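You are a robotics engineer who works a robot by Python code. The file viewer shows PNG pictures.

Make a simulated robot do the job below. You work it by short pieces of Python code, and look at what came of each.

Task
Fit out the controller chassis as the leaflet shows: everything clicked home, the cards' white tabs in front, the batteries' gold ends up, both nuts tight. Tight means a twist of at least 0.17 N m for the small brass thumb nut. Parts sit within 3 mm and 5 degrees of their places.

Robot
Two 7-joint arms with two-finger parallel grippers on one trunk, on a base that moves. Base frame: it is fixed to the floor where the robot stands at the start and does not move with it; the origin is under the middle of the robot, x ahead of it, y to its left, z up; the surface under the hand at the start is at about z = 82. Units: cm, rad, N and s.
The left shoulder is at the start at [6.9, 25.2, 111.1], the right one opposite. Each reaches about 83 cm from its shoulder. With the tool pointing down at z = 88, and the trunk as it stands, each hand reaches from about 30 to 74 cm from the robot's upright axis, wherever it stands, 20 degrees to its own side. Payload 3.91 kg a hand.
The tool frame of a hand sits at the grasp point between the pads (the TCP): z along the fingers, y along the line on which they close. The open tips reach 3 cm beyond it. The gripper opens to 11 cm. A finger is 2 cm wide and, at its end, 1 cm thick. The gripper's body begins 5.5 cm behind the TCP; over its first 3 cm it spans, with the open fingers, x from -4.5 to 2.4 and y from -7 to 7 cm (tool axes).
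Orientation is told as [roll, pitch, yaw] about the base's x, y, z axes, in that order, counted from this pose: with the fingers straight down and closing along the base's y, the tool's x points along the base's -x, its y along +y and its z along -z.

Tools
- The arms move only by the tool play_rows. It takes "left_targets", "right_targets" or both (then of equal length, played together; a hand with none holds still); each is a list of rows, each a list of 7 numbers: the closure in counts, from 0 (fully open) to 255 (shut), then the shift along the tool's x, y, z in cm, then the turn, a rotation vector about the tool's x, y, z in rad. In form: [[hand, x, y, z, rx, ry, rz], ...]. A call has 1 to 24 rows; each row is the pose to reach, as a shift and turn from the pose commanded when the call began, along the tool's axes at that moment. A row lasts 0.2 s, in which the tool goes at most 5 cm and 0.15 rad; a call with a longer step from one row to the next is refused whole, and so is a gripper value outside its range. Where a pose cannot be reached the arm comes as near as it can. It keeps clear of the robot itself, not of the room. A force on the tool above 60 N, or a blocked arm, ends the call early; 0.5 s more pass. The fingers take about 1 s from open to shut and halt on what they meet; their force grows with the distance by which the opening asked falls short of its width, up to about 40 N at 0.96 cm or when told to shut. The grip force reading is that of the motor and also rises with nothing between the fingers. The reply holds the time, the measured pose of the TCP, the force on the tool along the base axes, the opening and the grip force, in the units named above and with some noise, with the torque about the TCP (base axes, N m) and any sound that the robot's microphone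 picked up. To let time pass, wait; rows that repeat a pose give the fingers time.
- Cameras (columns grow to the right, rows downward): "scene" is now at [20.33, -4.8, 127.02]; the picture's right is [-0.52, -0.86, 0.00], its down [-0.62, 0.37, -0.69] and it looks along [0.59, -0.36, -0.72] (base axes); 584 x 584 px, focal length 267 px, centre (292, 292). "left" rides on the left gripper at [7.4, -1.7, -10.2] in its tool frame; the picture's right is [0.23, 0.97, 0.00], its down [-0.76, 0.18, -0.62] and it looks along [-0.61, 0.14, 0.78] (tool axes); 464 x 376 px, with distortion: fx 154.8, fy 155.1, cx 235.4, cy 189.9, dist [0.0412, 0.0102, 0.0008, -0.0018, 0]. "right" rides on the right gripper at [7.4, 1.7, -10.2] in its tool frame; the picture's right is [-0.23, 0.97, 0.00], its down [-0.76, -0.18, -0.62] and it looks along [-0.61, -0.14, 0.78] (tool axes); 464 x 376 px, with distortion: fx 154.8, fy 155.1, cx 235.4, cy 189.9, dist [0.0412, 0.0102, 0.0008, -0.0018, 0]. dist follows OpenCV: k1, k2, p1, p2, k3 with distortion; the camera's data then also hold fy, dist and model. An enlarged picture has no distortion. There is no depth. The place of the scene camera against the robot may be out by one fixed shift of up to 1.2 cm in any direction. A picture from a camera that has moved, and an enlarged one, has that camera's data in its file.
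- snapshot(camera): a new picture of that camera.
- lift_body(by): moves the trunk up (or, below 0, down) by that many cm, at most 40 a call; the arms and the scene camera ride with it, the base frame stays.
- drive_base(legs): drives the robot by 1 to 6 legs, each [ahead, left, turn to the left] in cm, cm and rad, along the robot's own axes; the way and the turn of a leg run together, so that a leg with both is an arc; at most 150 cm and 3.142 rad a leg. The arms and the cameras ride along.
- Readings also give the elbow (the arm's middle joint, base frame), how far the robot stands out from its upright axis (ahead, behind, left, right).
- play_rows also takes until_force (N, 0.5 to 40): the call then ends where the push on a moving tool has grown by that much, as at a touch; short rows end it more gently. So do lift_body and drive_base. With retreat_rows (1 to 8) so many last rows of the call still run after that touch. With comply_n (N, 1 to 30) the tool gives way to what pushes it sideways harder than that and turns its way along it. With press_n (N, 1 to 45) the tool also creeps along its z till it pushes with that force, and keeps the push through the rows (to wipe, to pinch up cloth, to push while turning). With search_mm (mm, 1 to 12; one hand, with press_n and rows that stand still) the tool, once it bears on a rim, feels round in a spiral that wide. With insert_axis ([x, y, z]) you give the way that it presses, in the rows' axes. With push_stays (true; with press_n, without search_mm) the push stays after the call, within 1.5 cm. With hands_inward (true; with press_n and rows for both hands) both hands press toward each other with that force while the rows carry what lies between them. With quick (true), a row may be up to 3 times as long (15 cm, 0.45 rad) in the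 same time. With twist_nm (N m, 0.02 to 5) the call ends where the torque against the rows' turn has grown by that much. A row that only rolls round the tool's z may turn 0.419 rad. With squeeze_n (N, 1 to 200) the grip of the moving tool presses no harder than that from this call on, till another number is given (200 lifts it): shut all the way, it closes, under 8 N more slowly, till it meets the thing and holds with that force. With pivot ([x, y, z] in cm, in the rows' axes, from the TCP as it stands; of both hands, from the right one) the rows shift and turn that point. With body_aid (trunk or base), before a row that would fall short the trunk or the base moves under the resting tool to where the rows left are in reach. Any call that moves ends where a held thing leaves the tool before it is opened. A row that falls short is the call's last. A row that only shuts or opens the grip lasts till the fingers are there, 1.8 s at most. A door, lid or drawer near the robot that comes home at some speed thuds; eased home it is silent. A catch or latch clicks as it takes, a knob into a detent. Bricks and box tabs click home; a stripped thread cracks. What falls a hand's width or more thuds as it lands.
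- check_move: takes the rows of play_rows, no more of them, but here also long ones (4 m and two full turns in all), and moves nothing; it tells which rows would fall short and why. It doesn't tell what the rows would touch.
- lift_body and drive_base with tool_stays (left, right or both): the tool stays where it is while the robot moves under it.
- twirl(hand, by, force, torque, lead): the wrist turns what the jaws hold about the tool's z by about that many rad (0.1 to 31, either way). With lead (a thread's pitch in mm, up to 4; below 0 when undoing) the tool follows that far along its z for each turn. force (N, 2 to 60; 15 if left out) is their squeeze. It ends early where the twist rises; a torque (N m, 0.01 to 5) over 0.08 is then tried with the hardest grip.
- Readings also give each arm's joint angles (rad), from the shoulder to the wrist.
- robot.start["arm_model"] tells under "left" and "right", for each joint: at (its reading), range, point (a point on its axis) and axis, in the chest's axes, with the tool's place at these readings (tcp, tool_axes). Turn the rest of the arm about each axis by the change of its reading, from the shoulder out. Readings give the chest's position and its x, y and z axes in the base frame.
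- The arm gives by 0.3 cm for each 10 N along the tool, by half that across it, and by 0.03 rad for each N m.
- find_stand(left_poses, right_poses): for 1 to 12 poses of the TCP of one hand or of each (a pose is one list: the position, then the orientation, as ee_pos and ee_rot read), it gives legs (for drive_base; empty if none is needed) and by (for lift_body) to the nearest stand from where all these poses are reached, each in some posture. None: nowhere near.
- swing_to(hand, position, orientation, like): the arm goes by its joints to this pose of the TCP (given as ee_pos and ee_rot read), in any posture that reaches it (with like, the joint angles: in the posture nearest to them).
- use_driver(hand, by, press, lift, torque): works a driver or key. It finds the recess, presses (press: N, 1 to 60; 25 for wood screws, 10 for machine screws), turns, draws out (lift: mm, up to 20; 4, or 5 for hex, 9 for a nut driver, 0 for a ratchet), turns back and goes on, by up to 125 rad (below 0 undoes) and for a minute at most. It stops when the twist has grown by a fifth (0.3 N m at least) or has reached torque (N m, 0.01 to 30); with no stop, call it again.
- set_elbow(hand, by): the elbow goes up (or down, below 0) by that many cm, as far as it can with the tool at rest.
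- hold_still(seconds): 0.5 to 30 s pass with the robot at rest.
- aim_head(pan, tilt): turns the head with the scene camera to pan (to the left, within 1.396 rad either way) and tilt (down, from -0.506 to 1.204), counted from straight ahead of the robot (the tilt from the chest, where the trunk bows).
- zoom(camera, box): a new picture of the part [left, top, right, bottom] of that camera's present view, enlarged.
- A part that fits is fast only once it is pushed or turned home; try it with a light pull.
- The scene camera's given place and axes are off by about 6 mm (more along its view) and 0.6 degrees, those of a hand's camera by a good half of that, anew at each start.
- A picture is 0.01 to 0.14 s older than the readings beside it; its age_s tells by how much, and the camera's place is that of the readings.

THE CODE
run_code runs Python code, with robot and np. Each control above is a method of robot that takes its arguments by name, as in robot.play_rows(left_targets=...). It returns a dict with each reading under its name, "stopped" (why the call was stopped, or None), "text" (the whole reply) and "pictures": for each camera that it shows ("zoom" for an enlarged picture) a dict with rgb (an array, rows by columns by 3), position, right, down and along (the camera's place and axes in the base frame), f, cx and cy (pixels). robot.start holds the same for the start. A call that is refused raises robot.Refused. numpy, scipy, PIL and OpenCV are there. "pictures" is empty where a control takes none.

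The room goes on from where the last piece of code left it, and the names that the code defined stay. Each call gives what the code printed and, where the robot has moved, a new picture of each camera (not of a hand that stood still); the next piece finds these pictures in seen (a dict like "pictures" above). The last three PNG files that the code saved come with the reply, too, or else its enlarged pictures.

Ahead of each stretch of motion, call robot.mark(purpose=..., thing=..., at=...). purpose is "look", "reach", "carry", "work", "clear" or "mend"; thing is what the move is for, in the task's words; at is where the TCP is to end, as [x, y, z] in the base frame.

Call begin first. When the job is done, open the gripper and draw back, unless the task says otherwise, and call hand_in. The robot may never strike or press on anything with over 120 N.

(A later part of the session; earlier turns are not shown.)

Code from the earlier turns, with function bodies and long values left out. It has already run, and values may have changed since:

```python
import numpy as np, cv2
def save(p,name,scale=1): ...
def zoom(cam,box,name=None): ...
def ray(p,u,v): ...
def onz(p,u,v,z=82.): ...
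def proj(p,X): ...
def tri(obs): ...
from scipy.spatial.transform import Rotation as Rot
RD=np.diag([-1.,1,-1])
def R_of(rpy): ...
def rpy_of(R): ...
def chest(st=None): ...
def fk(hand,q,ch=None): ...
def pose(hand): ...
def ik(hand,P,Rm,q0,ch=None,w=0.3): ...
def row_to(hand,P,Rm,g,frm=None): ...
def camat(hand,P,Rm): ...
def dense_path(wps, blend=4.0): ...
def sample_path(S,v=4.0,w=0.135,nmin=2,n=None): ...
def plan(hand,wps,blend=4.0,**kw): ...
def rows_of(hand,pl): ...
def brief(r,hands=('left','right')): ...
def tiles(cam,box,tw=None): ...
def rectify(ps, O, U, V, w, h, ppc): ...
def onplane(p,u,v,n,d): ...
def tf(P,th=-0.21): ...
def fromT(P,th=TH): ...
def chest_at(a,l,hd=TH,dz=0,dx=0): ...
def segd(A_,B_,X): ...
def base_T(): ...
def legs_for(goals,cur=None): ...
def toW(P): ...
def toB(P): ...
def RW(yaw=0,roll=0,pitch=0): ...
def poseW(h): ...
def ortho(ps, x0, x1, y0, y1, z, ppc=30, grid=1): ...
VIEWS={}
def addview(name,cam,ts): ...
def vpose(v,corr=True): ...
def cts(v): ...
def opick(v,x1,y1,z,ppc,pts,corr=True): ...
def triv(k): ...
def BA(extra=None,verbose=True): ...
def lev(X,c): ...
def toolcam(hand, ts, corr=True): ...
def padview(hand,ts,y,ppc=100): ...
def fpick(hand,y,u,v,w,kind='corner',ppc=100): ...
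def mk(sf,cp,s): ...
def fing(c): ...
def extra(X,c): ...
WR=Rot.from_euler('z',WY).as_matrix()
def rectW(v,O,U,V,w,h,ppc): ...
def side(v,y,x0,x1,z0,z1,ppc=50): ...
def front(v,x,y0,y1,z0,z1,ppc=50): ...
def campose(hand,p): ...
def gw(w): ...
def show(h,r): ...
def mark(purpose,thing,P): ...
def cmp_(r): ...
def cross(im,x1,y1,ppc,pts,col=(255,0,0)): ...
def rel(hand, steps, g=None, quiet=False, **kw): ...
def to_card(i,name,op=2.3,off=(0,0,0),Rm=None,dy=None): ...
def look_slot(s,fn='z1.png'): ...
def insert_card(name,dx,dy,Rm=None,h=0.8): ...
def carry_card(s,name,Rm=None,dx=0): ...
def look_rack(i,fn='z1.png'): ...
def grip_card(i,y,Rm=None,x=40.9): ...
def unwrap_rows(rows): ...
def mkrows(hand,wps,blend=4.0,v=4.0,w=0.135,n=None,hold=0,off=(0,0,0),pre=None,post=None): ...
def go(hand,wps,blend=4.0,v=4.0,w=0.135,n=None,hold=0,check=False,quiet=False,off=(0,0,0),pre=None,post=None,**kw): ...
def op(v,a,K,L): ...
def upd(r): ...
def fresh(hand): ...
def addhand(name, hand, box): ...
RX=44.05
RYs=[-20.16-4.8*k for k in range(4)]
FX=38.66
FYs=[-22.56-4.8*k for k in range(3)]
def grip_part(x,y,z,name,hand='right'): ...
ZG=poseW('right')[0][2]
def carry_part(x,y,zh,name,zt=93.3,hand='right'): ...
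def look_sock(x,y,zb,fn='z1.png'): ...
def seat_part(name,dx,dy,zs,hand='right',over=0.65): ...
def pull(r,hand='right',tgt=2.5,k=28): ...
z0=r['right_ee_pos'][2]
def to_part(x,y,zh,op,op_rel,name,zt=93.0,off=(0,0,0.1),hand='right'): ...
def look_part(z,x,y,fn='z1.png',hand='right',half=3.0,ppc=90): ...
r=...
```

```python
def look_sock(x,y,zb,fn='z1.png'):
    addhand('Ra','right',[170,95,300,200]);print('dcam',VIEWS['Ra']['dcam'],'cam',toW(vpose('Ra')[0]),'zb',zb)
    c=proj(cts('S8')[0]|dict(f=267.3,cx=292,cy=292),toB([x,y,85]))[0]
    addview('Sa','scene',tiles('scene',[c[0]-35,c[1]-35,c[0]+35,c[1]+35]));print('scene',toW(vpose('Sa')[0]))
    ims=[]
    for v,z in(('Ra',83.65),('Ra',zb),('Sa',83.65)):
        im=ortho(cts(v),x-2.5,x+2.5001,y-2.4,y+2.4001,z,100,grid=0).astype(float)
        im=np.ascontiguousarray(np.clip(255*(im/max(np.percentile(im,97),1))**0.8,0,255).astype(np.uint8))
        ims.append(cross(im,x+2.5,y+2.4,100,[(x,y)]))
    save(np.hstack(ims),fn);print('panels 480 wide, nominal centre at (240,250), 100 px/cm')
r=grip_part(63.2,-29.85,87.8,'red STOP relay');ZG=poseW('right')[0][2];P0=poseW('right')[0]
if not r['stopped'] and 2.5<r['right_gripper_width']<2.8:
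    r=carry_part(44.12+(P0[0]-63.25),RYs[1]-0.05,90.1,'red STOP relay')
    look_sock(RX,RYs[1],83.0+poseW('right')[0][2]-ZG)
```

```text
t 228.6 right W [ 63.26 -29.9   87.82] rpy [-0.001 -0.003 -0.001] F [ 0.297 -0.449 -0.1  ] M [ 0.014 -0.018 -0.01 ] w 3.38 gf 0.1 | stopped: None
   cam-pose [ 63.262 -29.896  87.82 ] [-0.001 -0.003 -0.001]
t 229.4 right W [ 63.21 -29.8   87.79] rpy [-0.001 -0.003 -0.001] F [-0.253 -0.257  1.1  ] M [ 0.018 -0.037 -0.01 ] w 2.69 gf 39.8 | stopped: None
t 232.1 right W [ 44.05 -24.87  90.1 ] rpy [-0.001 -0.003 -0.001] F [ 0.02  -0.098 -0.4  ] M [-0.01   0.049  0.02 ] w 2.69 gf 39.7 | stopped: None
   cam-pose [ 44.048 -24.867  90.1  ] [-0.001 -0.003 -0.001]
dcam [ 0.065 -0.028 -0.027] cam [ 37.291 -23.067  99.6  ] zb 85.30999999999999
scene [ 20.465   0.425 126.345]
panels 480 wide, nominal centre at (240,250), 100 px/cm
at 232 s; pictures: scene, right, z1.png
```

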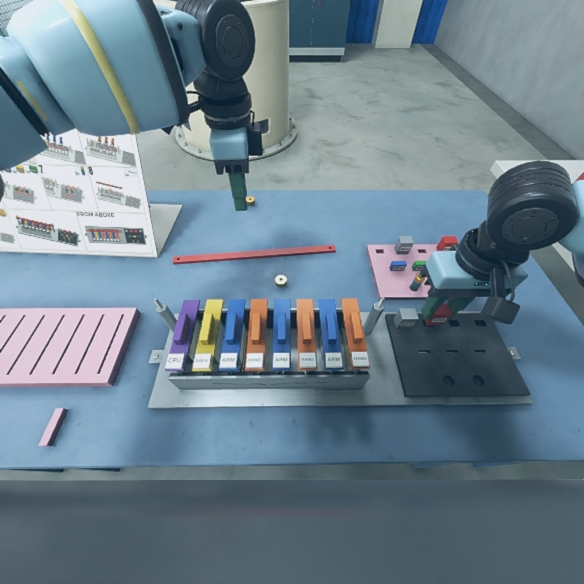

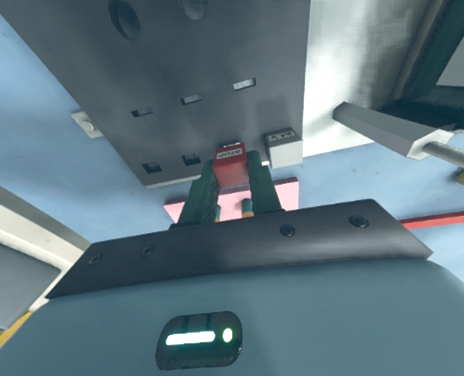

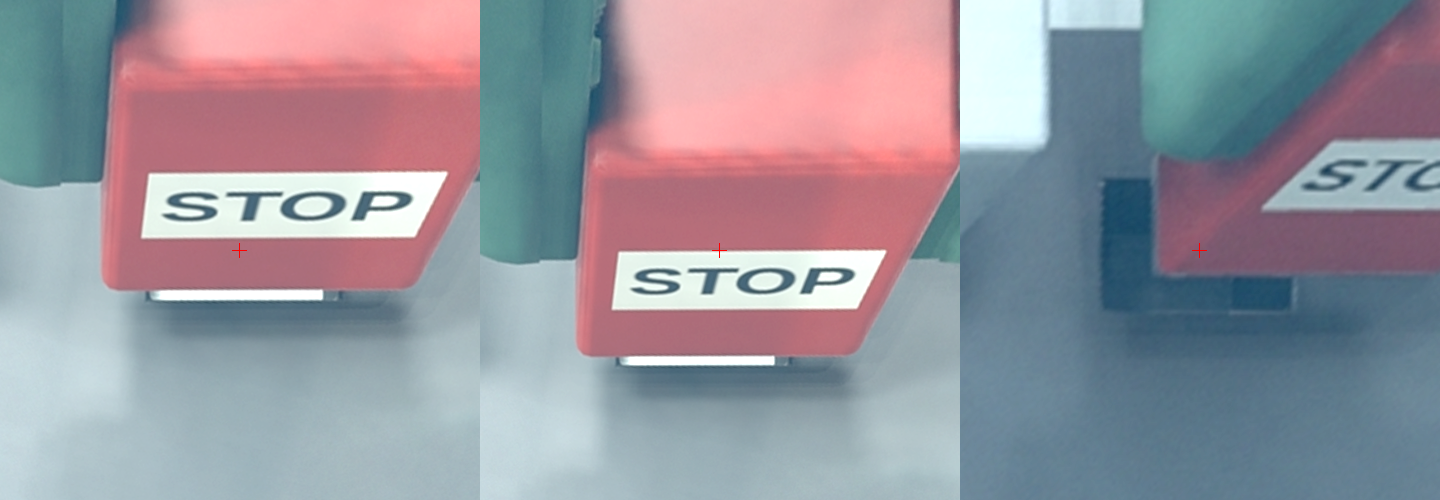

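```python
def pull(r,hand='right',tgt=2.8,k=22):
    z0=r[hand+'_ee_pos'][2];up=(r[hand+'_contact_force'][2]+tgt)/k
    r=rel(hand,[[0,0,up*0.6],[0,0,up],[0,0,up],[0,0,up]]);r['moved']=r[hand+'_ee_pos'][2]-z0;print('pull',r.get(hand+'_mean force'),'moved %.2f'%r['moved']);return r
r=seat_part('red STOP relay',0.1,-0.02,ZG+0.62)
if 'snap' in r['text']: r=pull(r)
```

```text
t 233.6 right W [ 44.26 -24.89  89.04] rpy [-0.001 -0.003 -0.001] F [ 0.847 -0.642  3.9  ] M [-0.022  0.006  0.03 ] w 2.65 gf 40.2 | stopped: None
above seat 0.6299999999999955
t 234.9 right W [ 44.3  -24.99  88.27] rpy [ 0.003 -0.008  0.001] F [ 0.597 -1.408 18.   ] M [0.066 0.075 0.01 ] w 2.65 gf 39.9 | stopped: None
  | heard: snap
above seat -0.14000000000001478
t 235.8 right W [ 44.33 -25.    88.27] rpy [ 0.003 -0.001  0.001] F [ 1.649  2.893 -4.1  ] M [ 0.12  -0.037 -0.03 ] w 2.65 gf 40.3 | stopped: None
pull [-1.71, -2.46, -3.75] moved 0.00
at 236 s; pictures: scene, right
```

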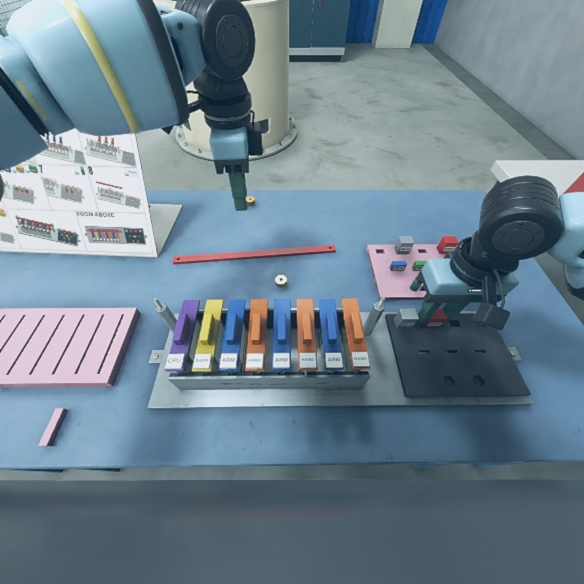

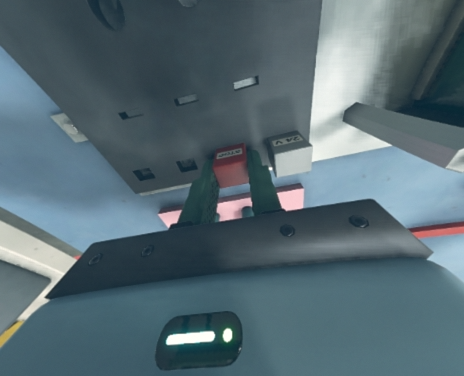

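```python
r=to_part(63.2,-34.62,90.8,3.4,3.4,'red STOP relay')
r=grip_part(63.2,-34.62,87.8,'red STOP relay');ZG=poseW('right')[0][2];P0=poseW('right')[0]
if not r['stopped'] and 2.5<r['right_gripper_width']<2.8:
    r=carry_part(44.25+(P0[0]-63.22),RYs[2]-0.05,90.2,'red STOP relay')
    look_sock(RX,RYs[2],83.0+poseW('right')[0][2]-ZG)
```

```text
t 239.1 right W [ 63.03 -34.54  90.94] rpy [-0.003  0.003  0.004] F [ 0.564  0.729 -0.9  ] M [-0.018  0.037  0.03 ] w 3.38 gf 0.1 | stopped: None
   cam-pose [ 63.026 -34.54   90.94 ] [-0.003  0.003  0.004]
t 240.8 right W [ 63.35 -34.65  87.87] rpy [-0.003  0.002 -0.006] F [ 0.199 -0.469 -0.5  ] M [-0.002  0.01  -0.01 ] w 3.38 gf 0.0 | stopped: None
   cam-pose [ 63.354 -34.646  87.87 ] [-0.003  0.002 -0.006]
t 241.6 right W [ 63.35 -34.7   87.9 ] rpy [-0.004  0.    -0.006] F [ 0.533 -0.605  1.8  ] M [-0.08  -0.057 -0.02 ] w 2.68 gf 39.7 | stopped: None
t 244.3 right W [ 44.32 -30.03  89.87] rpy [0.007 0.003 0.003] F [-0.037 -0.314  0.   ] M [-0.01  -0.002  0.   ] w 2.67 gf 40.4 | stopped: None
   cam-pose [ 44.317 -30.029  89.87 ] [0.007 0.003 0.003]
dcam [-0.002  0.197  0.003] cam [ 37.616 -28.317  99.425] zb 84.97
scene [ 20.395   0.421 126.555]
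panels 480 wide, nominal centre at (240,250), 100 px/cm
at 244 s; pictures: scene, right, z1.png
```

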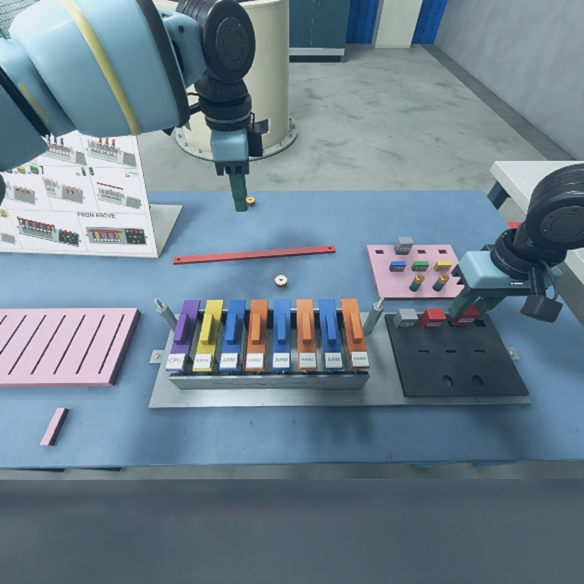

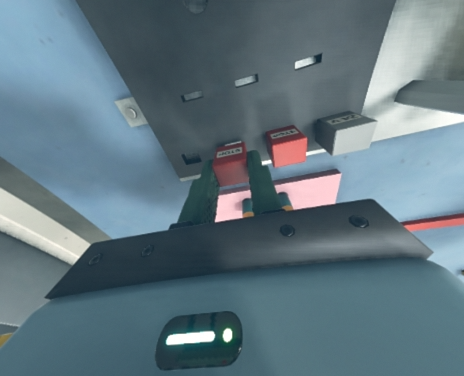

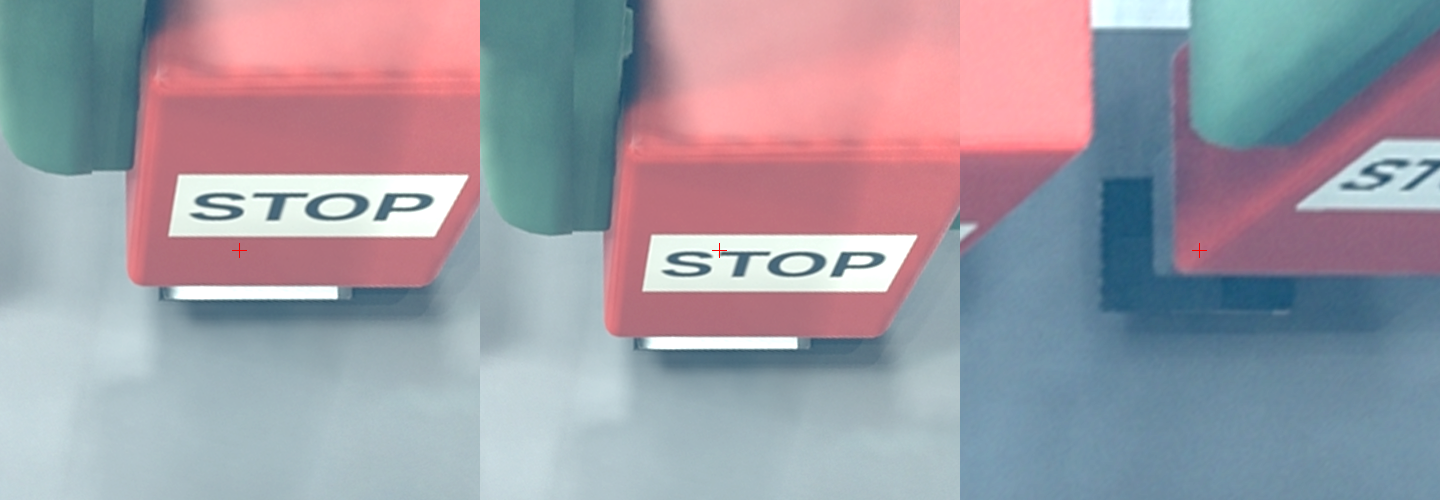

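```python
r=seat_part('red STOP relay',-0.04,0.11,ZG+0.55)
if 'snap' in r['text']:
    r=pull(r)
    if r['moved']<0.07:
        r=to_part(63.2,-25.02,90.8,3.4,3.4,'grey 24 V relay')
        r=grip_part(63.2,-25.02,87.8,'grey 24 V relay');ZG=poseW('right')[0][2];P0=poseW('right')[0]
        if not r['stopped'] and 2.5<r['right_gripper_width']<2.8:
            r=carry_part(44.2+(P0[0]-63.22),RYs[3],90.2,'grey 24 V relay',zt=94.3)
            look_sock(RX,RYs[3],83.0+poseW('right')[0][2]-ZG)
```

```text
t 245.6 right W [ 44.2  -29.8   89.24] rpy [ 0.002 -0.005  0.002] F [ 0.023 -0.608  2.5  ] M [0.029 0.006 0.01 ] w 2.67 gf 40.1 | stopped: None
above seat 0.789999999999992
at 246 s; pictures: scene, right
```

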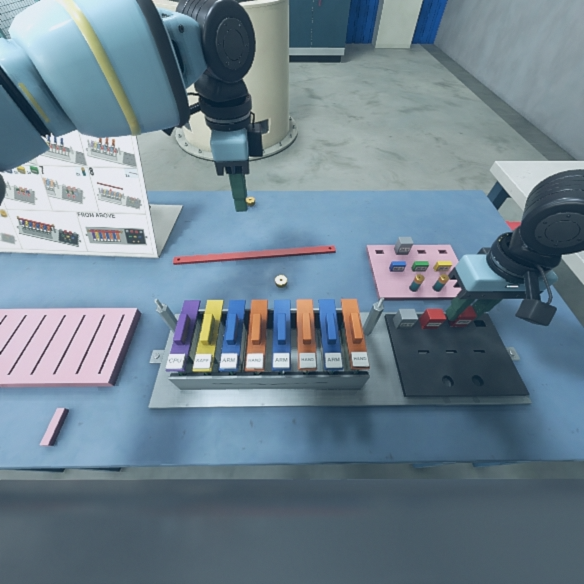

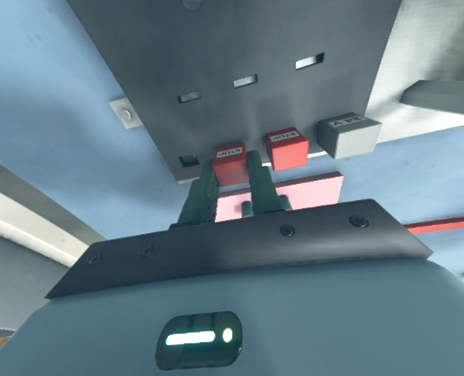

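```python
look_sock(RX,RYs[2],83.0+poseW('right')[0][2]-ZG)
save(np.hstack([ortho(cts('Ra'),41,46,-32.5,-22,z,68) for z in(87.2,87.2+0.75)]),'z2.png')
```

```text
dcam [0.241 0.024 0.077] cam [ 37.437 -28.042  98.745] zb 84.34
scene [ 20.395   0.421 126.555]
panels 480 wide, nominal centre at (240,250), 100 px/cm
at 246 s; pictures: z1.png, z2.png
```

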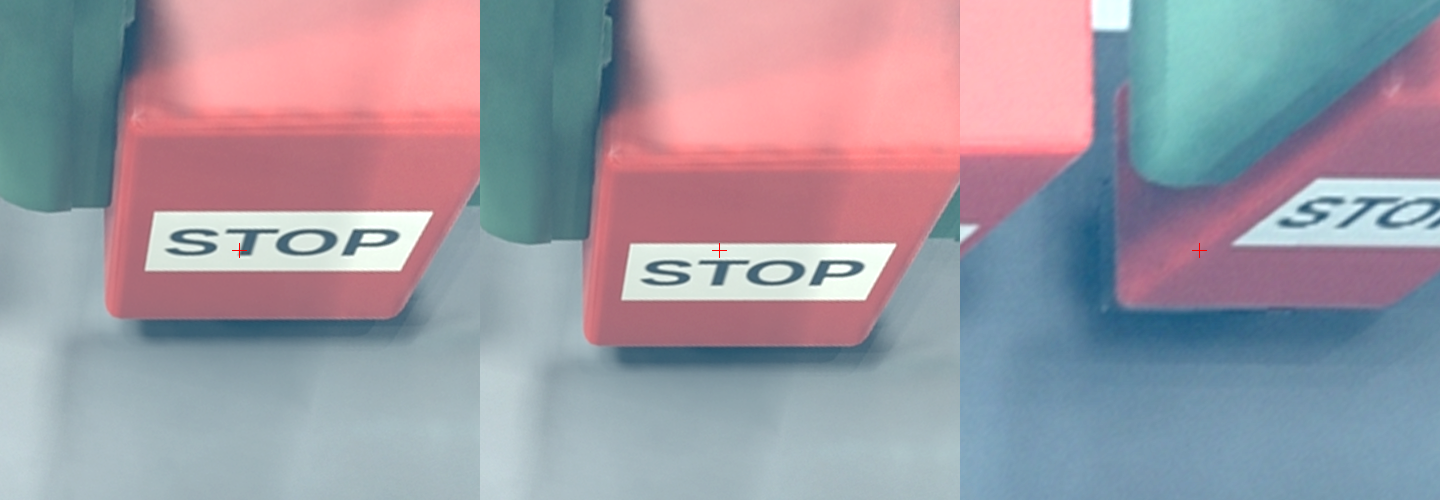

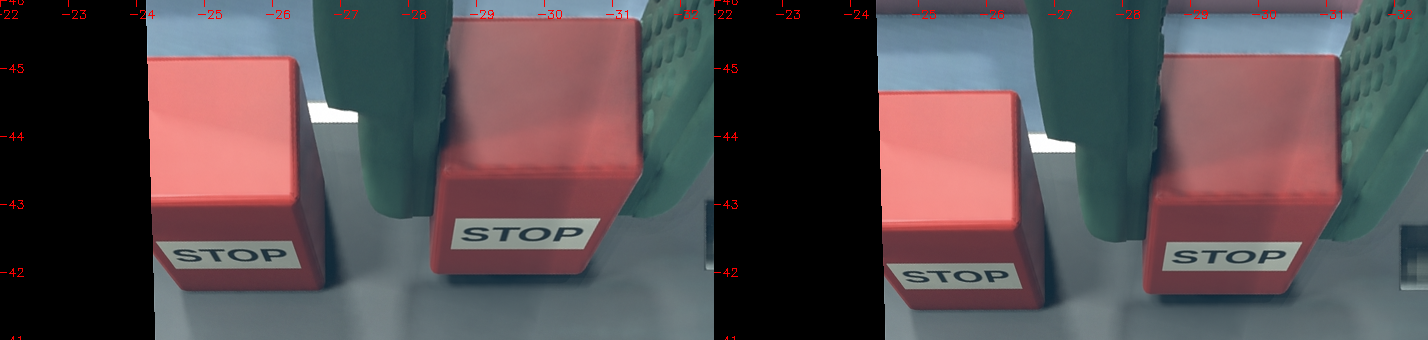

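```python
mark('work','red STOP relay',[44.2,-29.8,88.4])
r=rel('right',[[0,0,-0.28*(i+1)] for i in range(5)],until_force=25);print(r['right_ee_pos'][2]-ZG)
if 'snap' in r['text']:
    r=pull(r)
    if r['moved']<0.07:
        r=to_part(63.2,-25.02,90.8,3.4,3.4,'grey 24 V relay')
        r=grip_part(63.2,-25.02,87.8,'grey 24 V relay');ZG=poseW('right')[0][2];P0=poseW('right')[0]
        if not r['stopped'] and 2.5<r['right_gripper_width']<2.8:
            r=carry_part(44.2+(P0[0]-63.22),RYs[3],90.2,'grey 24 V relay',zt=94.3)
            look_sock(RX,RYs[3],83.0+poseW('right')[0][2]-ZG)
```

```text
t 246.9 right W [ 44.25 -29.78  88.48] rpy [-0.006 -0.007  0.   ] F [ 0.137 -3.137 18.6  ] M [-0.226  0.106  0.04 ] w 2.67 gf 39.9 | stopped: None
  | heard: snap
0.5799999999999983
t 247.8 right W [ 44.26 -29.81  88.49] rpy [ 0.004 -0.004  0.003] F [ 2.685  0.35  -3.4  ] M [-0.019 -0.106 -0.05 ] w 2.67 gf 40.2 | stopped: None
pull [-3.26, 0.09, -4.51] moved 0.01
t 250.4 right W [ 63.29 -25.11  90.8 ] rpy [0.003 0.001 0.003] F [-0.415  0.527  0.6  ] M [-0.018 -0.014 -0.02 ] w 3.38 gf 0.1 | stopped: None
   cam-pose [ 63.295 -25.111  90.8  ] [0.003 0.001 0.003]
t 252.1 right W [ 62.95 -25.05  87.99] rpy [-0.006  0.    -0.005] F [-1.08   0.287 -0.2  ] M [-0.011 -0.043 -0.02 ] w 3.38 gf 0.1 | stopped: None
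   cam-pose [ 62.945 -25.05   87.99 ] [-0.006  0.    -0.005]
t 252.8 right W [ 62.95 -25.05  87.98] rpy [-0.006  0.    -0.005] F [ 0.155  0.236 -0.5  ] M [-0.004 -0.031  0.02 ] w 2.66 gf 40.1 | stopped: None
t 255.7 right W [ 44.1  -34.52  90.01] rpy [ 0.004 -0.001  0.002] F [ 0.473 -0.311 -0.8  ] M [ 0.018  0.014 -0.01 ] w 2.66 gf 40.2 | stopped: None
   cam-pose [ 44.1   -34.516  90.01 ] [ 0.004 -0.001  0.002]
dcam [ 0.113 -0.035  0.043] cam [ 37.357 -32.764  99.529] zb 85.02999999999999
scene [ 20.467   0.416 126.325]
panels 480 wide, nominal centre at (240,250), 100 px/cm
at 256 s; pictures: scene, right, z1.png
```

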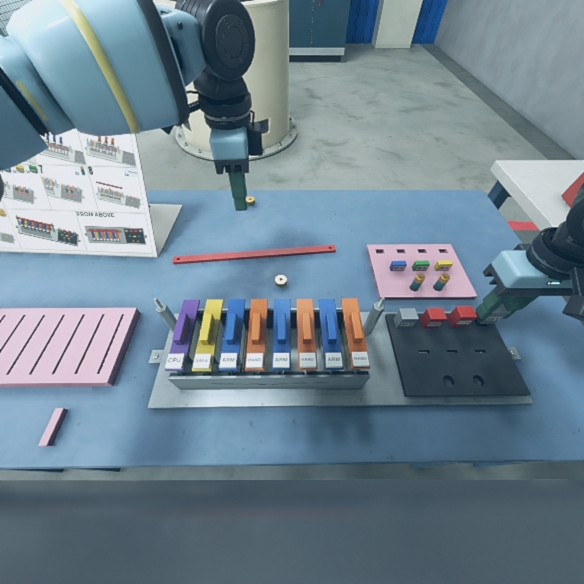

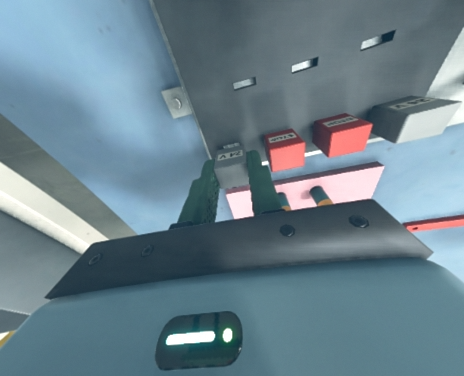

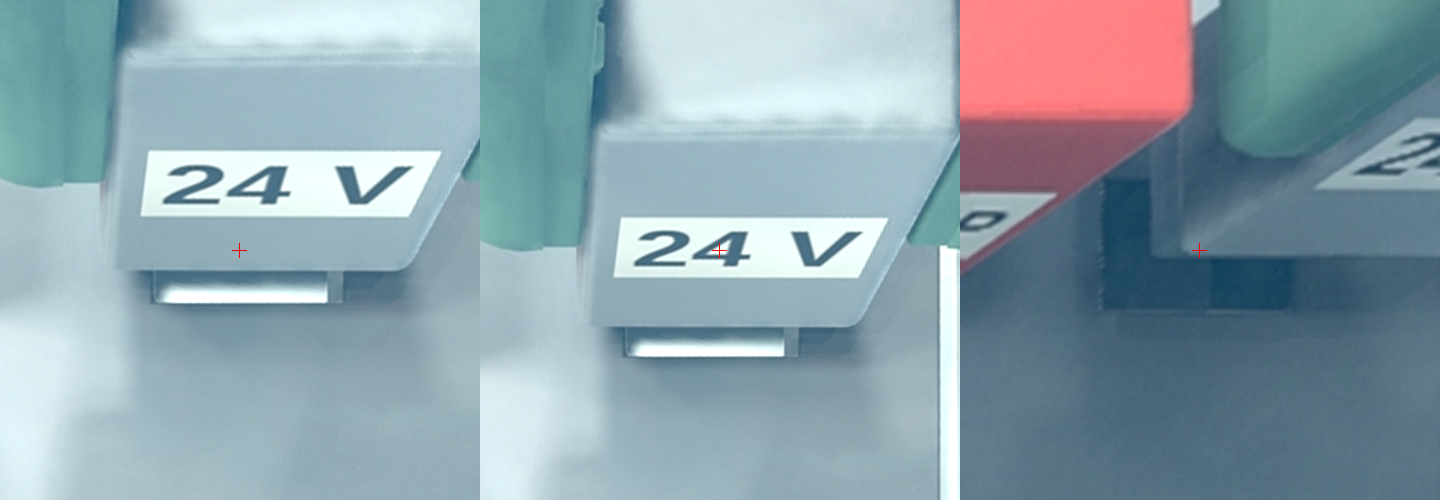

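```python
def seat_part(name,dx,dy,zs,hand='right',over=0.65,lim=0.8):
    fresh(hand);P0=poseW(hand)[0];d=P0[2]-(zs+0.35);n=max(2,int(np.ceil(d/0.3)))
    mark('carry',name,[P0[0]+dx,P0[1]+dy,zs])
    st=[[dx,dy,-0.1]]+[[dx,dy,-0.1-(d-0.1)*(i+1)/n] for i in range(n)]
    r=rel(hand,st,until_force=7)
    z=r[hand+'_ee_pos'][2];print('above seat',z-zs)
    if z-zs>lim: return r
    mark('work',name,[P0[0]+dx,P0[1]+dy,zs])
    d=z-zs+over-(0 if r['stopped'] else 0.15);n=int(np.ceil(d/0.3))
    r=rel(hand,[[0,0,-d*(i+1)/n] for i in range(n)],until_force=28);print('above seat',r[hand+'_ee_pos'][2]-zs)
    return r
r=seat_part('grey 24 V relay',-0.16,-0.05,ZG+0.57)
if 'snap' in r['text']: r=pull(r,tgt=2)
```

```text
t 257.1 right W [ 44.07 -34.55  89.22] rpy [ 0.002 -0.006  0.005] F [ 2.093 -2.223  4.8  ] M [-0.138 -0.12   0.   ] w 2.66 gf 40.3 | stopped: None
above seat 0.6700000000000017
t 258.2 right W [ 44.05 -34.61  88.56] rpy [ 0.    -0.007  0.004] F [ 1.07  -1.719 14.8  ] M [-0.124  0.056 -0.03 ] w 2.66 gf 39.8 | stopped: None
  | heard: snap
above seat 0.010000000000005116
t 259.1 right W [ 44.06 -34.61  88.56] rpy [-0.001 -0.004  0.003] F [ 2.066 -1.105 -0.8  ] M [-0.129 -0.067  0.01 ] w 2.66 gf 40.1 | stopped: None
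pull [-2.28, 1.73, 0.02] moved 0.00
at 259 s; pictures: scene, right
```

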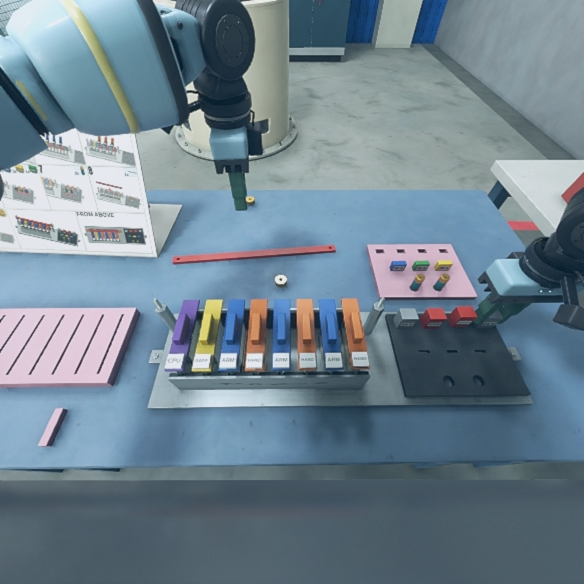

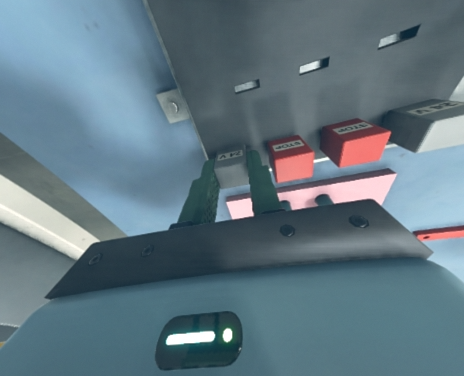

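```python
z0=r['right_ee_pos'][2]
r=rel('right',[[0,0,0.12]]*3);print(r.get('right_mean force'),r['right_ee_pos'][2]-z0)
if r['right_ee_pos'][2]-z0<0.07:
    r=to_part(57.85,-27.4,89.5,3.55,3.4,'green 30 A fuse',zt=92.5);look_part(85.13,57.8,-27.4)
```

```text
t 259.8 right W [ 44.06 -34.62  88.56] rpy [-0.    -0.004  0.003] F [ 3.414 -0.214 -2.7  ] M [-0.041 -0.1   -0.02 ] w 2.66 gf 40.3 | stopped: None
[-2.47, 1.32, -2.16] 0.0
t 262.5 right W [ 57.92 -27.38  89.33] rpy [ 0.001  0.002 -0.003] F [-0.392 -0.081 -1.4  ] M [-0.025 -0.026 -0.02 ] w 3.47 gf 0.1 | stopped: None
   cam-pose [ 57.923 -27.384  89.33 ] [ 0.001  0.002 -0.003]
tcp [ 57.923 -27.384  89.33 ] dcam [-0.018  0.037  0.034]
at 262 s; pictures: scene, right, z1.png
```

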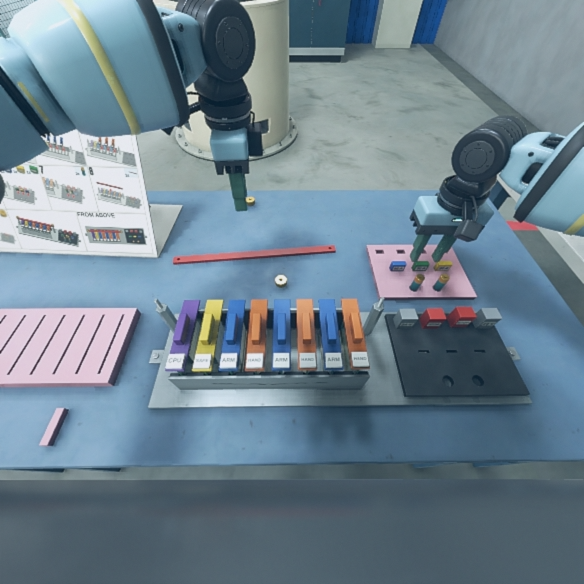

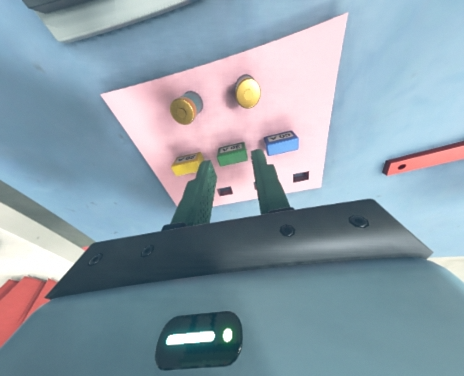

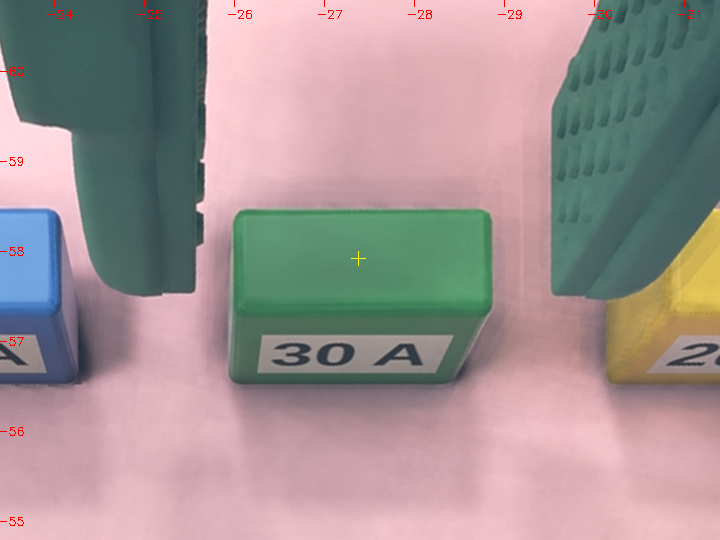

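```python
r=grip_part(57.88,-27.42,86.5,'green 30 A fuse');ZG=poseW('right')[0][2];P0=poseW('right')[0]
if not r['stopped'] and 2.6<r['right_gripper_width']<3.0:
    r=carry_part(FX+0.17+(P0[0]-57.88),FYs[0]-0.05,88.85,'green 30 A fuse',zt=93.0)
    look_sock(FX,FYs[0],83.0+poseW('right')[0][2]-ZG)
```

```text
t 264.1 right W [ 57.73 -27.29  86.5 ] rpy [0.002 0.002 0.002] F [-0.844  0.132 -0.6  ] M [ 0.016  0.024 -0.02 ] w 3.47 gf 0.1 | stopped: None
   cam-pose [ 57.731 -27.291  86.5  ] [0.002 0.002 0.002]
t 264.9 right W [ 57.73 -27.34  86.5 ] rpy [0.    0.002 0.002] F [ 0.597 -1.408  1.   ] M [-0.033  0.014 -0.02 ] w 2.78 gf 40.4 | stopped: None
t 267.8 right W [ 38.62 -22.65  88.9 ] rpy [0.    0.002 0.002] F [-1.348 -0.891  0.5  ] M [ 0.004  0.031 -0.01 ] w 2.78 gf 40.6 | stopped: None
   cam-pose [ 38.617 -22.65   88.9  ] [0.    0.002 0.002]
dcam [-0.058  0.087  0.013] cam [ 31.925 -20.9    98.455] zb 85.4
scene [ 20.507   0.424 126.215]
panels 480 wide, nominal centre at (240,250), 100 px/cm
at 268 s; pictures: scene, right, z1.png
```

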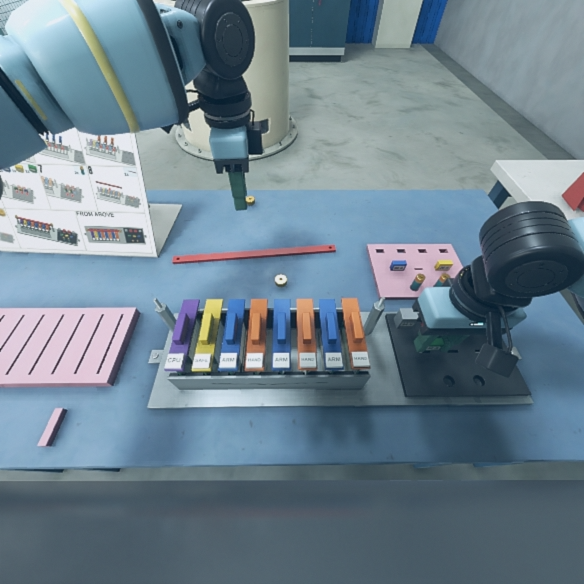

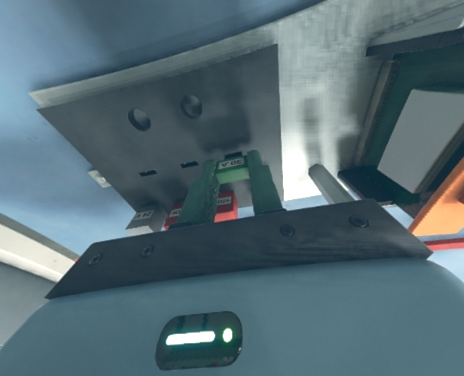

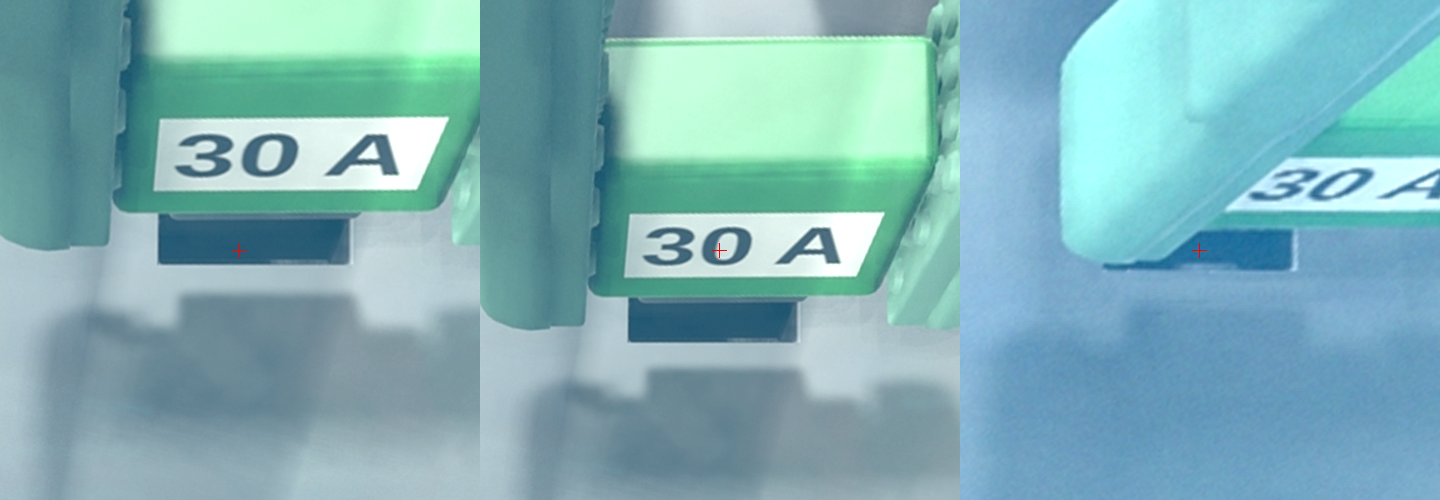

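```python
r=seat_part('green 30 A fuse',0.02,-0.01,ZG+0.58,over=0.55)
if 'snap' in r['text']: r=pull(r,tgt=2.5)
```

```text
t 269.3 right W [ 38.79 -22.6   87.63] rpy [0.003 0.    0.002] F [-0.56   1.722  4.3  ] M [ 0.029  0.006 -0.05 ] w 2.78 gf 40.0 | stopped: None
above seat 0.5499999999999972
t 270.4 right W [ 38.81 -22.57  87.18] rpy [ 0.004 -0.003  0.002] F [-1.142 -2.38  14.8  ] M [0.039 0.059 0.   ] w 2.78 gf 39.8 | stopped: None
  | heard: snap
above seat 0.10000000000000853
t 271.3 right W [ 38.82 -22.57  87.19] rpy [0.005 0.003 0.003] F [-0.415  0.527 -5.   ] M [ 0.029  0.006 -0.02 ] w 2.78 gf 39.5 | stopped: None
pull [0.47, -0.66, -5.17] moved 0.01
at 271 s; pictures: scene, right
```

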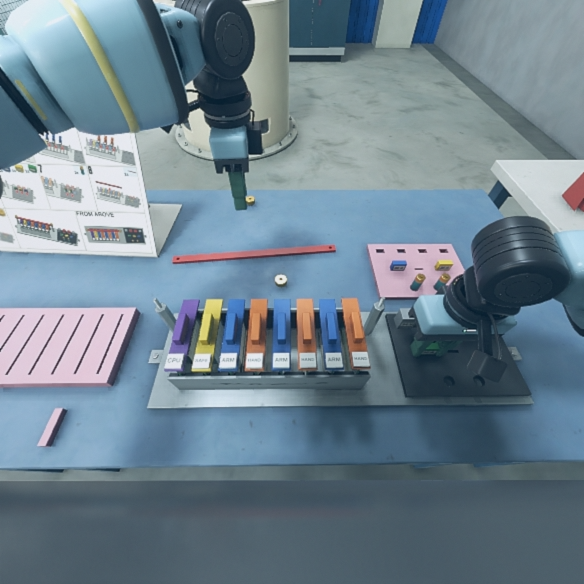

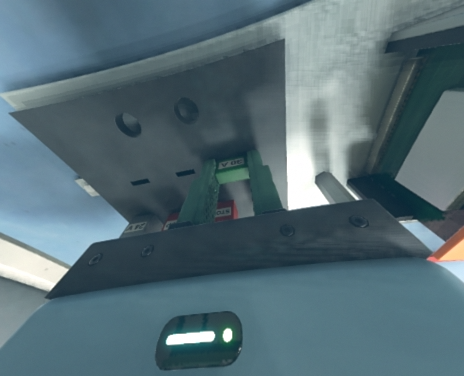

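```python
r=to_part(57.88,-32.22,89.5,3.55,3.55,'yellow 20 A fuse',zt=92.5,off=(0,0,0.2))
r=grip_part(57.88,-32.22,86.5,'yellow 20 A fuse');ZG=poseW('right')[0][2];P0=poseW('right')[0]
if not r['stopped'] and 2.6<r['right_gripper_width']<3.0:
    r=carry_part(FX+0.22+(P0[0]-57.88),FYs[1]-0.03,88.8,'yellow 20 A fuse',zt=93.0)
    look_sock(FX,FYs[1],83.0+poseW('right')[0][2]-ZG)
```

```text
t 274.2 right W [ 57.58 -32.42  89.6 ] rpy [-0.003 -0.002 -0.006] F [ 0.378 -0.841 -0.3  ] M [ 0.006 -0.029  0.01 ] w 3.57 gf 0.0 | stopped: None
  | heard: pop
   cam-pose [ 57.584 -32.416  89.6  ] [-0.003 -0.002 -0.006]
t 276.0 right W [ 57.86 -32.25  86.38] rpy [-0.001 -0.002  0.002] F [-0.591  0.389  0.2  ] M [ 0.004  0.031 -0.03 ] w 3.57 gf 0.0 | stopped: None
   cam-pose [ 57.855 -32.248  86.38 ] [-0.001 -0.002  0.002]
t 276.8 right W [ 57.86 -32.25  86.38] rpy [-0.001 -0.002  0.002] F [ 0.236 -0.155  0.1  ] M [ 0.024 -0.016  0.02 ] w 2.75 gf 40.5 | stopped: None
t 279.7 right W [ 39.1  -27.3   88.82] rpy [0.004 0.005 0.002] F [-0.017 -0.412  0.   ] M [-0.037 -0.018  0.01 ] w 2.75 gf 40.2 | stopped: None
   cam-pose [ 39.097 -27.299  88.82 ] [0.004 0.005 0.002]
dcam [-0.133  0.083 -0.074] cam [ 32.401 -25.552  98.372] zb 85.44
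scene [ 20.567   0.426 126.015]
panels 480 wide, nominal centre at (240,250), 100 px/cm
at 280 s; pictures: scene, right, z1.png
```

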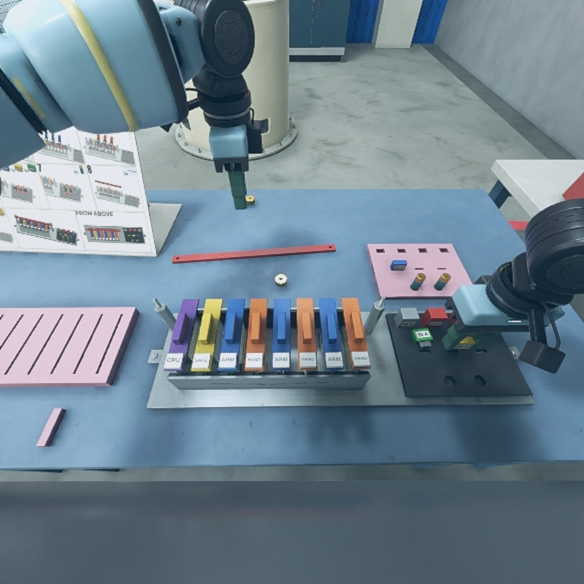

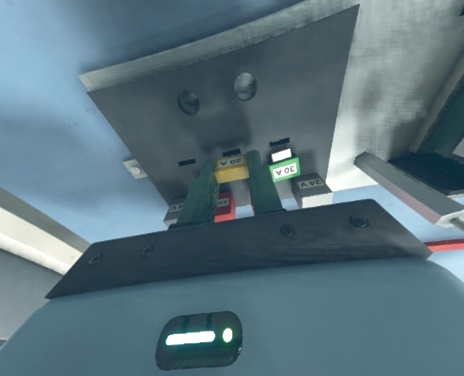

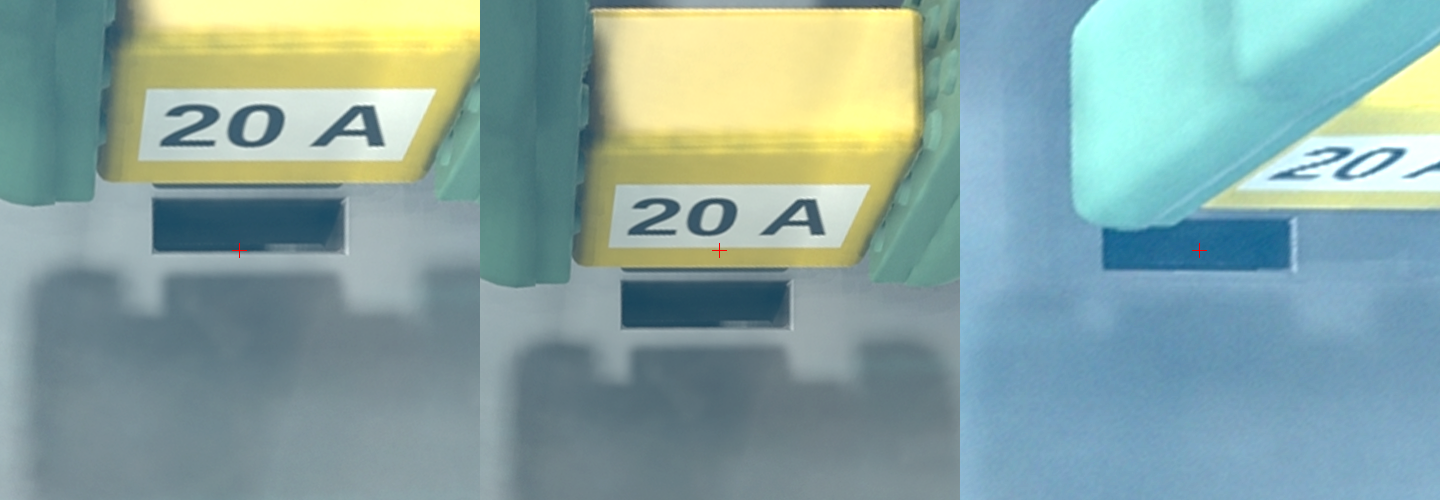

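```python
addhand('Rb','right',[200,110,340,215])
save(np.hstack([ortho(cts(v),36.5,44.5,-26.5,-18.5,84.8,85) for v in('Rb','Sa')]),'z2.png')
r=seat_part('yellow 20 A fuse',-0.15,-0.11,ZG+0.65,over=0.55)
if 'snap' in r['text']: r=pull(r,tgt=1.5,k=23)
```

```text
t 281.3 right W [ 38.85 -27.31  87.55] rpy [ 0.002 -0.001  0.002] F [ 2.06  -0.085  5.4  ] M [-0.017 -0.065  0.03 ] w 2.75 gf 40.1 | stopped: None
above seat 0.519999999999996
t 282.4 right W [ 38.81 -27.28  87.11] rpy [ 0.    -0.003  0.002] F [ 0.969 -1.23  11.3  ] M [-0.03   0.045  0.05 ] w 2.75 gf 39.9 | stopped: None
  | heard: snap
above seat 0.0799999999999983
t 283.3 right W [ 38.83 -27.28  87.11] rpy [0.001 0.002 0.003] F [-0.337  0.645 -0.3  ] M [-0.041  0.002  0.01 ] w 2.75 gf 40.3 | stopped: None
pull [-0.58, -0.24, -0.1] moved 0.00
at 283 s; pictures: scene, right, z2.png
```

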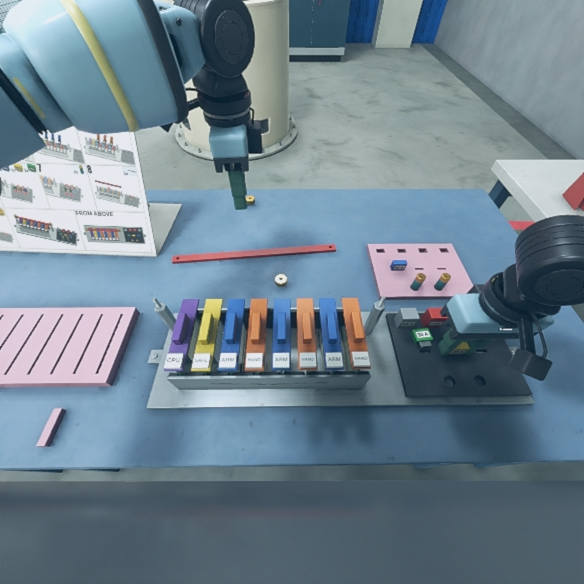

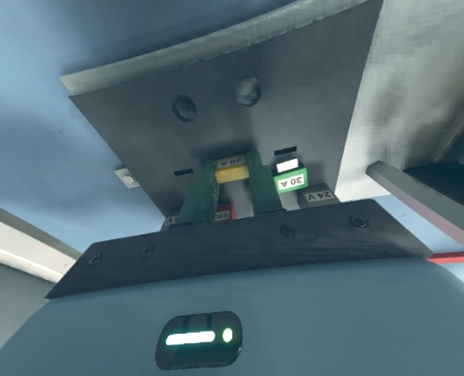

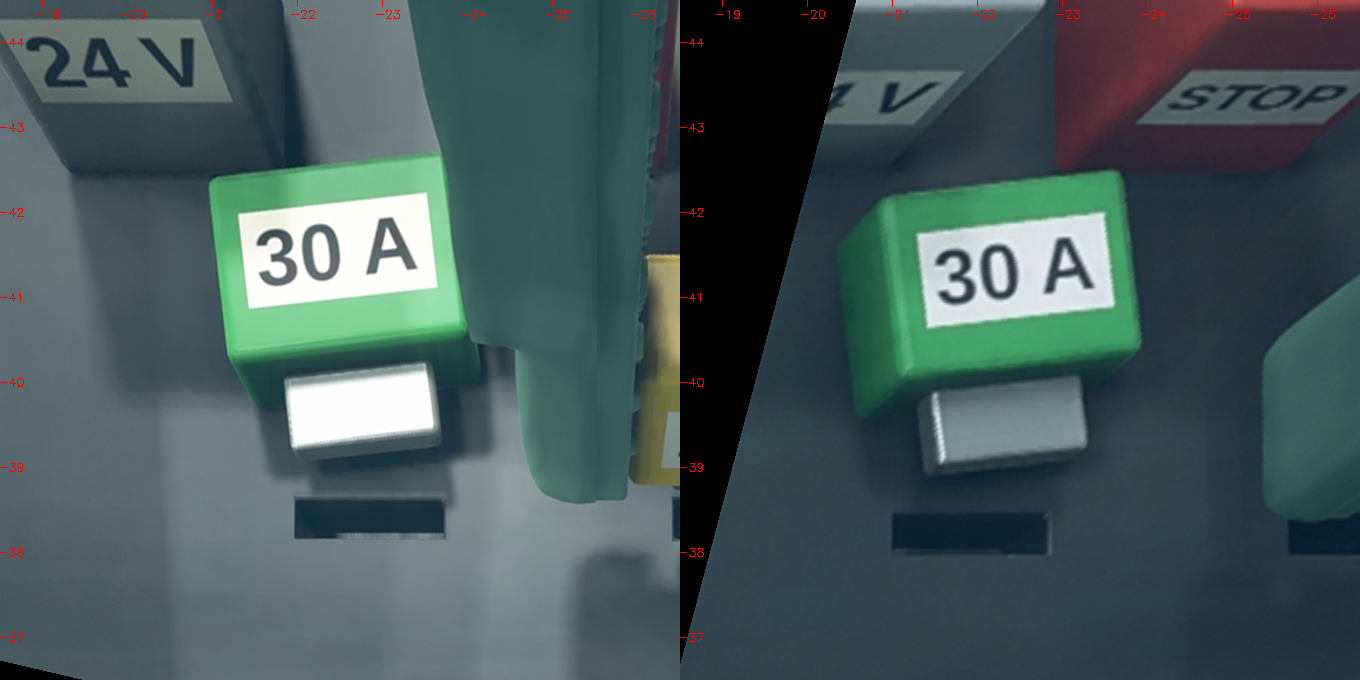

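```python
z0=r['right_ee_pos'][2]
r=rel('right',[[0,0,0.12]]*3);print(r.get('right_mean force'),r['right_ee_pos'][2]-z0)
def release(hand,op,name):
    fresh(hand);mark('clear',name,poseW(hand)[0]+[0,0,4])
    r=rel(hand,[[0,0,0,gw(op)]]*2)
    return r
if r['right_ee_pos'][2]-z0<0.07: r=release('right',3.55,'yellow 20 A fuse')
print(r['right_joint angles'],r['chest position'])
def Rtilt(yaw,beta):
    # beta>0: tool points toward its own -x side (away from the camera side)
    return WR@Rot.from_euler('z',yaw).as_matrix()@Rot.from_euler('y',-beta).as_matrix()@RD
q0=np.array(r['right_joint angles'])
for nme,P,Rm in [('lay',[34.5,-34,86.75],RW(-np.pi/2)),('regrip50',[34.5,-36.3,86.3],Rtilt(-np.pi/2,-0.873)),('ins40',[36.6,-22.56,87.3],Rtilt(0,0.698)),('ins35',[36.8,-22.56,87.5],Rtilt(0,0.611))]:
    q,e=ik('right',toB(P),Rm,q0,w=0.4);pts=fk('right',q)[2];print(nme,'z',WR.T@Rm[:,2],'e%.2f'%e,q,'elb',toW(pts[3]),'wr',toW(pts[5]))
```

```text
t 284.0 right W [ 38.83 -27.28  87.11] rpy [0.001 0.002 0.003] F [-0.138  0.176 -3.1  ] M [-0.008 -0.012  0.   ] w 2.75 gf 40.1 | stopped: None
[-0.25, -0.6, -3.25] 0.0
t 284.8 right W [ 38.79 -27.43  87.19] rpy [0.001 0.002 0.003] F [0.095 0.53  0.5  ] M [-0.023 -0.035  0.   ] w 3.6 gf 0.0 | stopped: None
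[1.988, 1.119, -1.637, 2.267, 1.449, -1.482, 1.141] [106.77, -39.99, 111.88]
lay z [ 0.  0. -1.] e0.01 [ 1.954  1.399 -1.633  2.373  1.423 -1.458  2.543] elb [ 14.894 -57.53  109.648] wr [ 34.5   -34.019 105.752]
regrip50 z [-0.     0.766 -0.643] e0.01 [ 1.897  1.635 -1.793  1.993  2.371 -1.052  1.504] elb [  6.961 -58.57  110.115] wr [ 34.495 -50.861  98.509]
ins40 z [ 0.643 -0.    -0.766] e5.32 [ 1.778  1.004 -1.71   2.513  0.507 -1.487  1.596] elb [ 25.731 -51.854 104.484] wr [ 29.722 -21.531 100.376]
ins35 z [ 0.574  0.    -0.819] e4.38 [ 1.835  1.016 -1.684  2.513  0.675 -1.48   1.561] elb [ 25.771 -52.098 105.744] wr [ 30.53  -21.808 102.248]
at 285 s; pictures: scene, right
```

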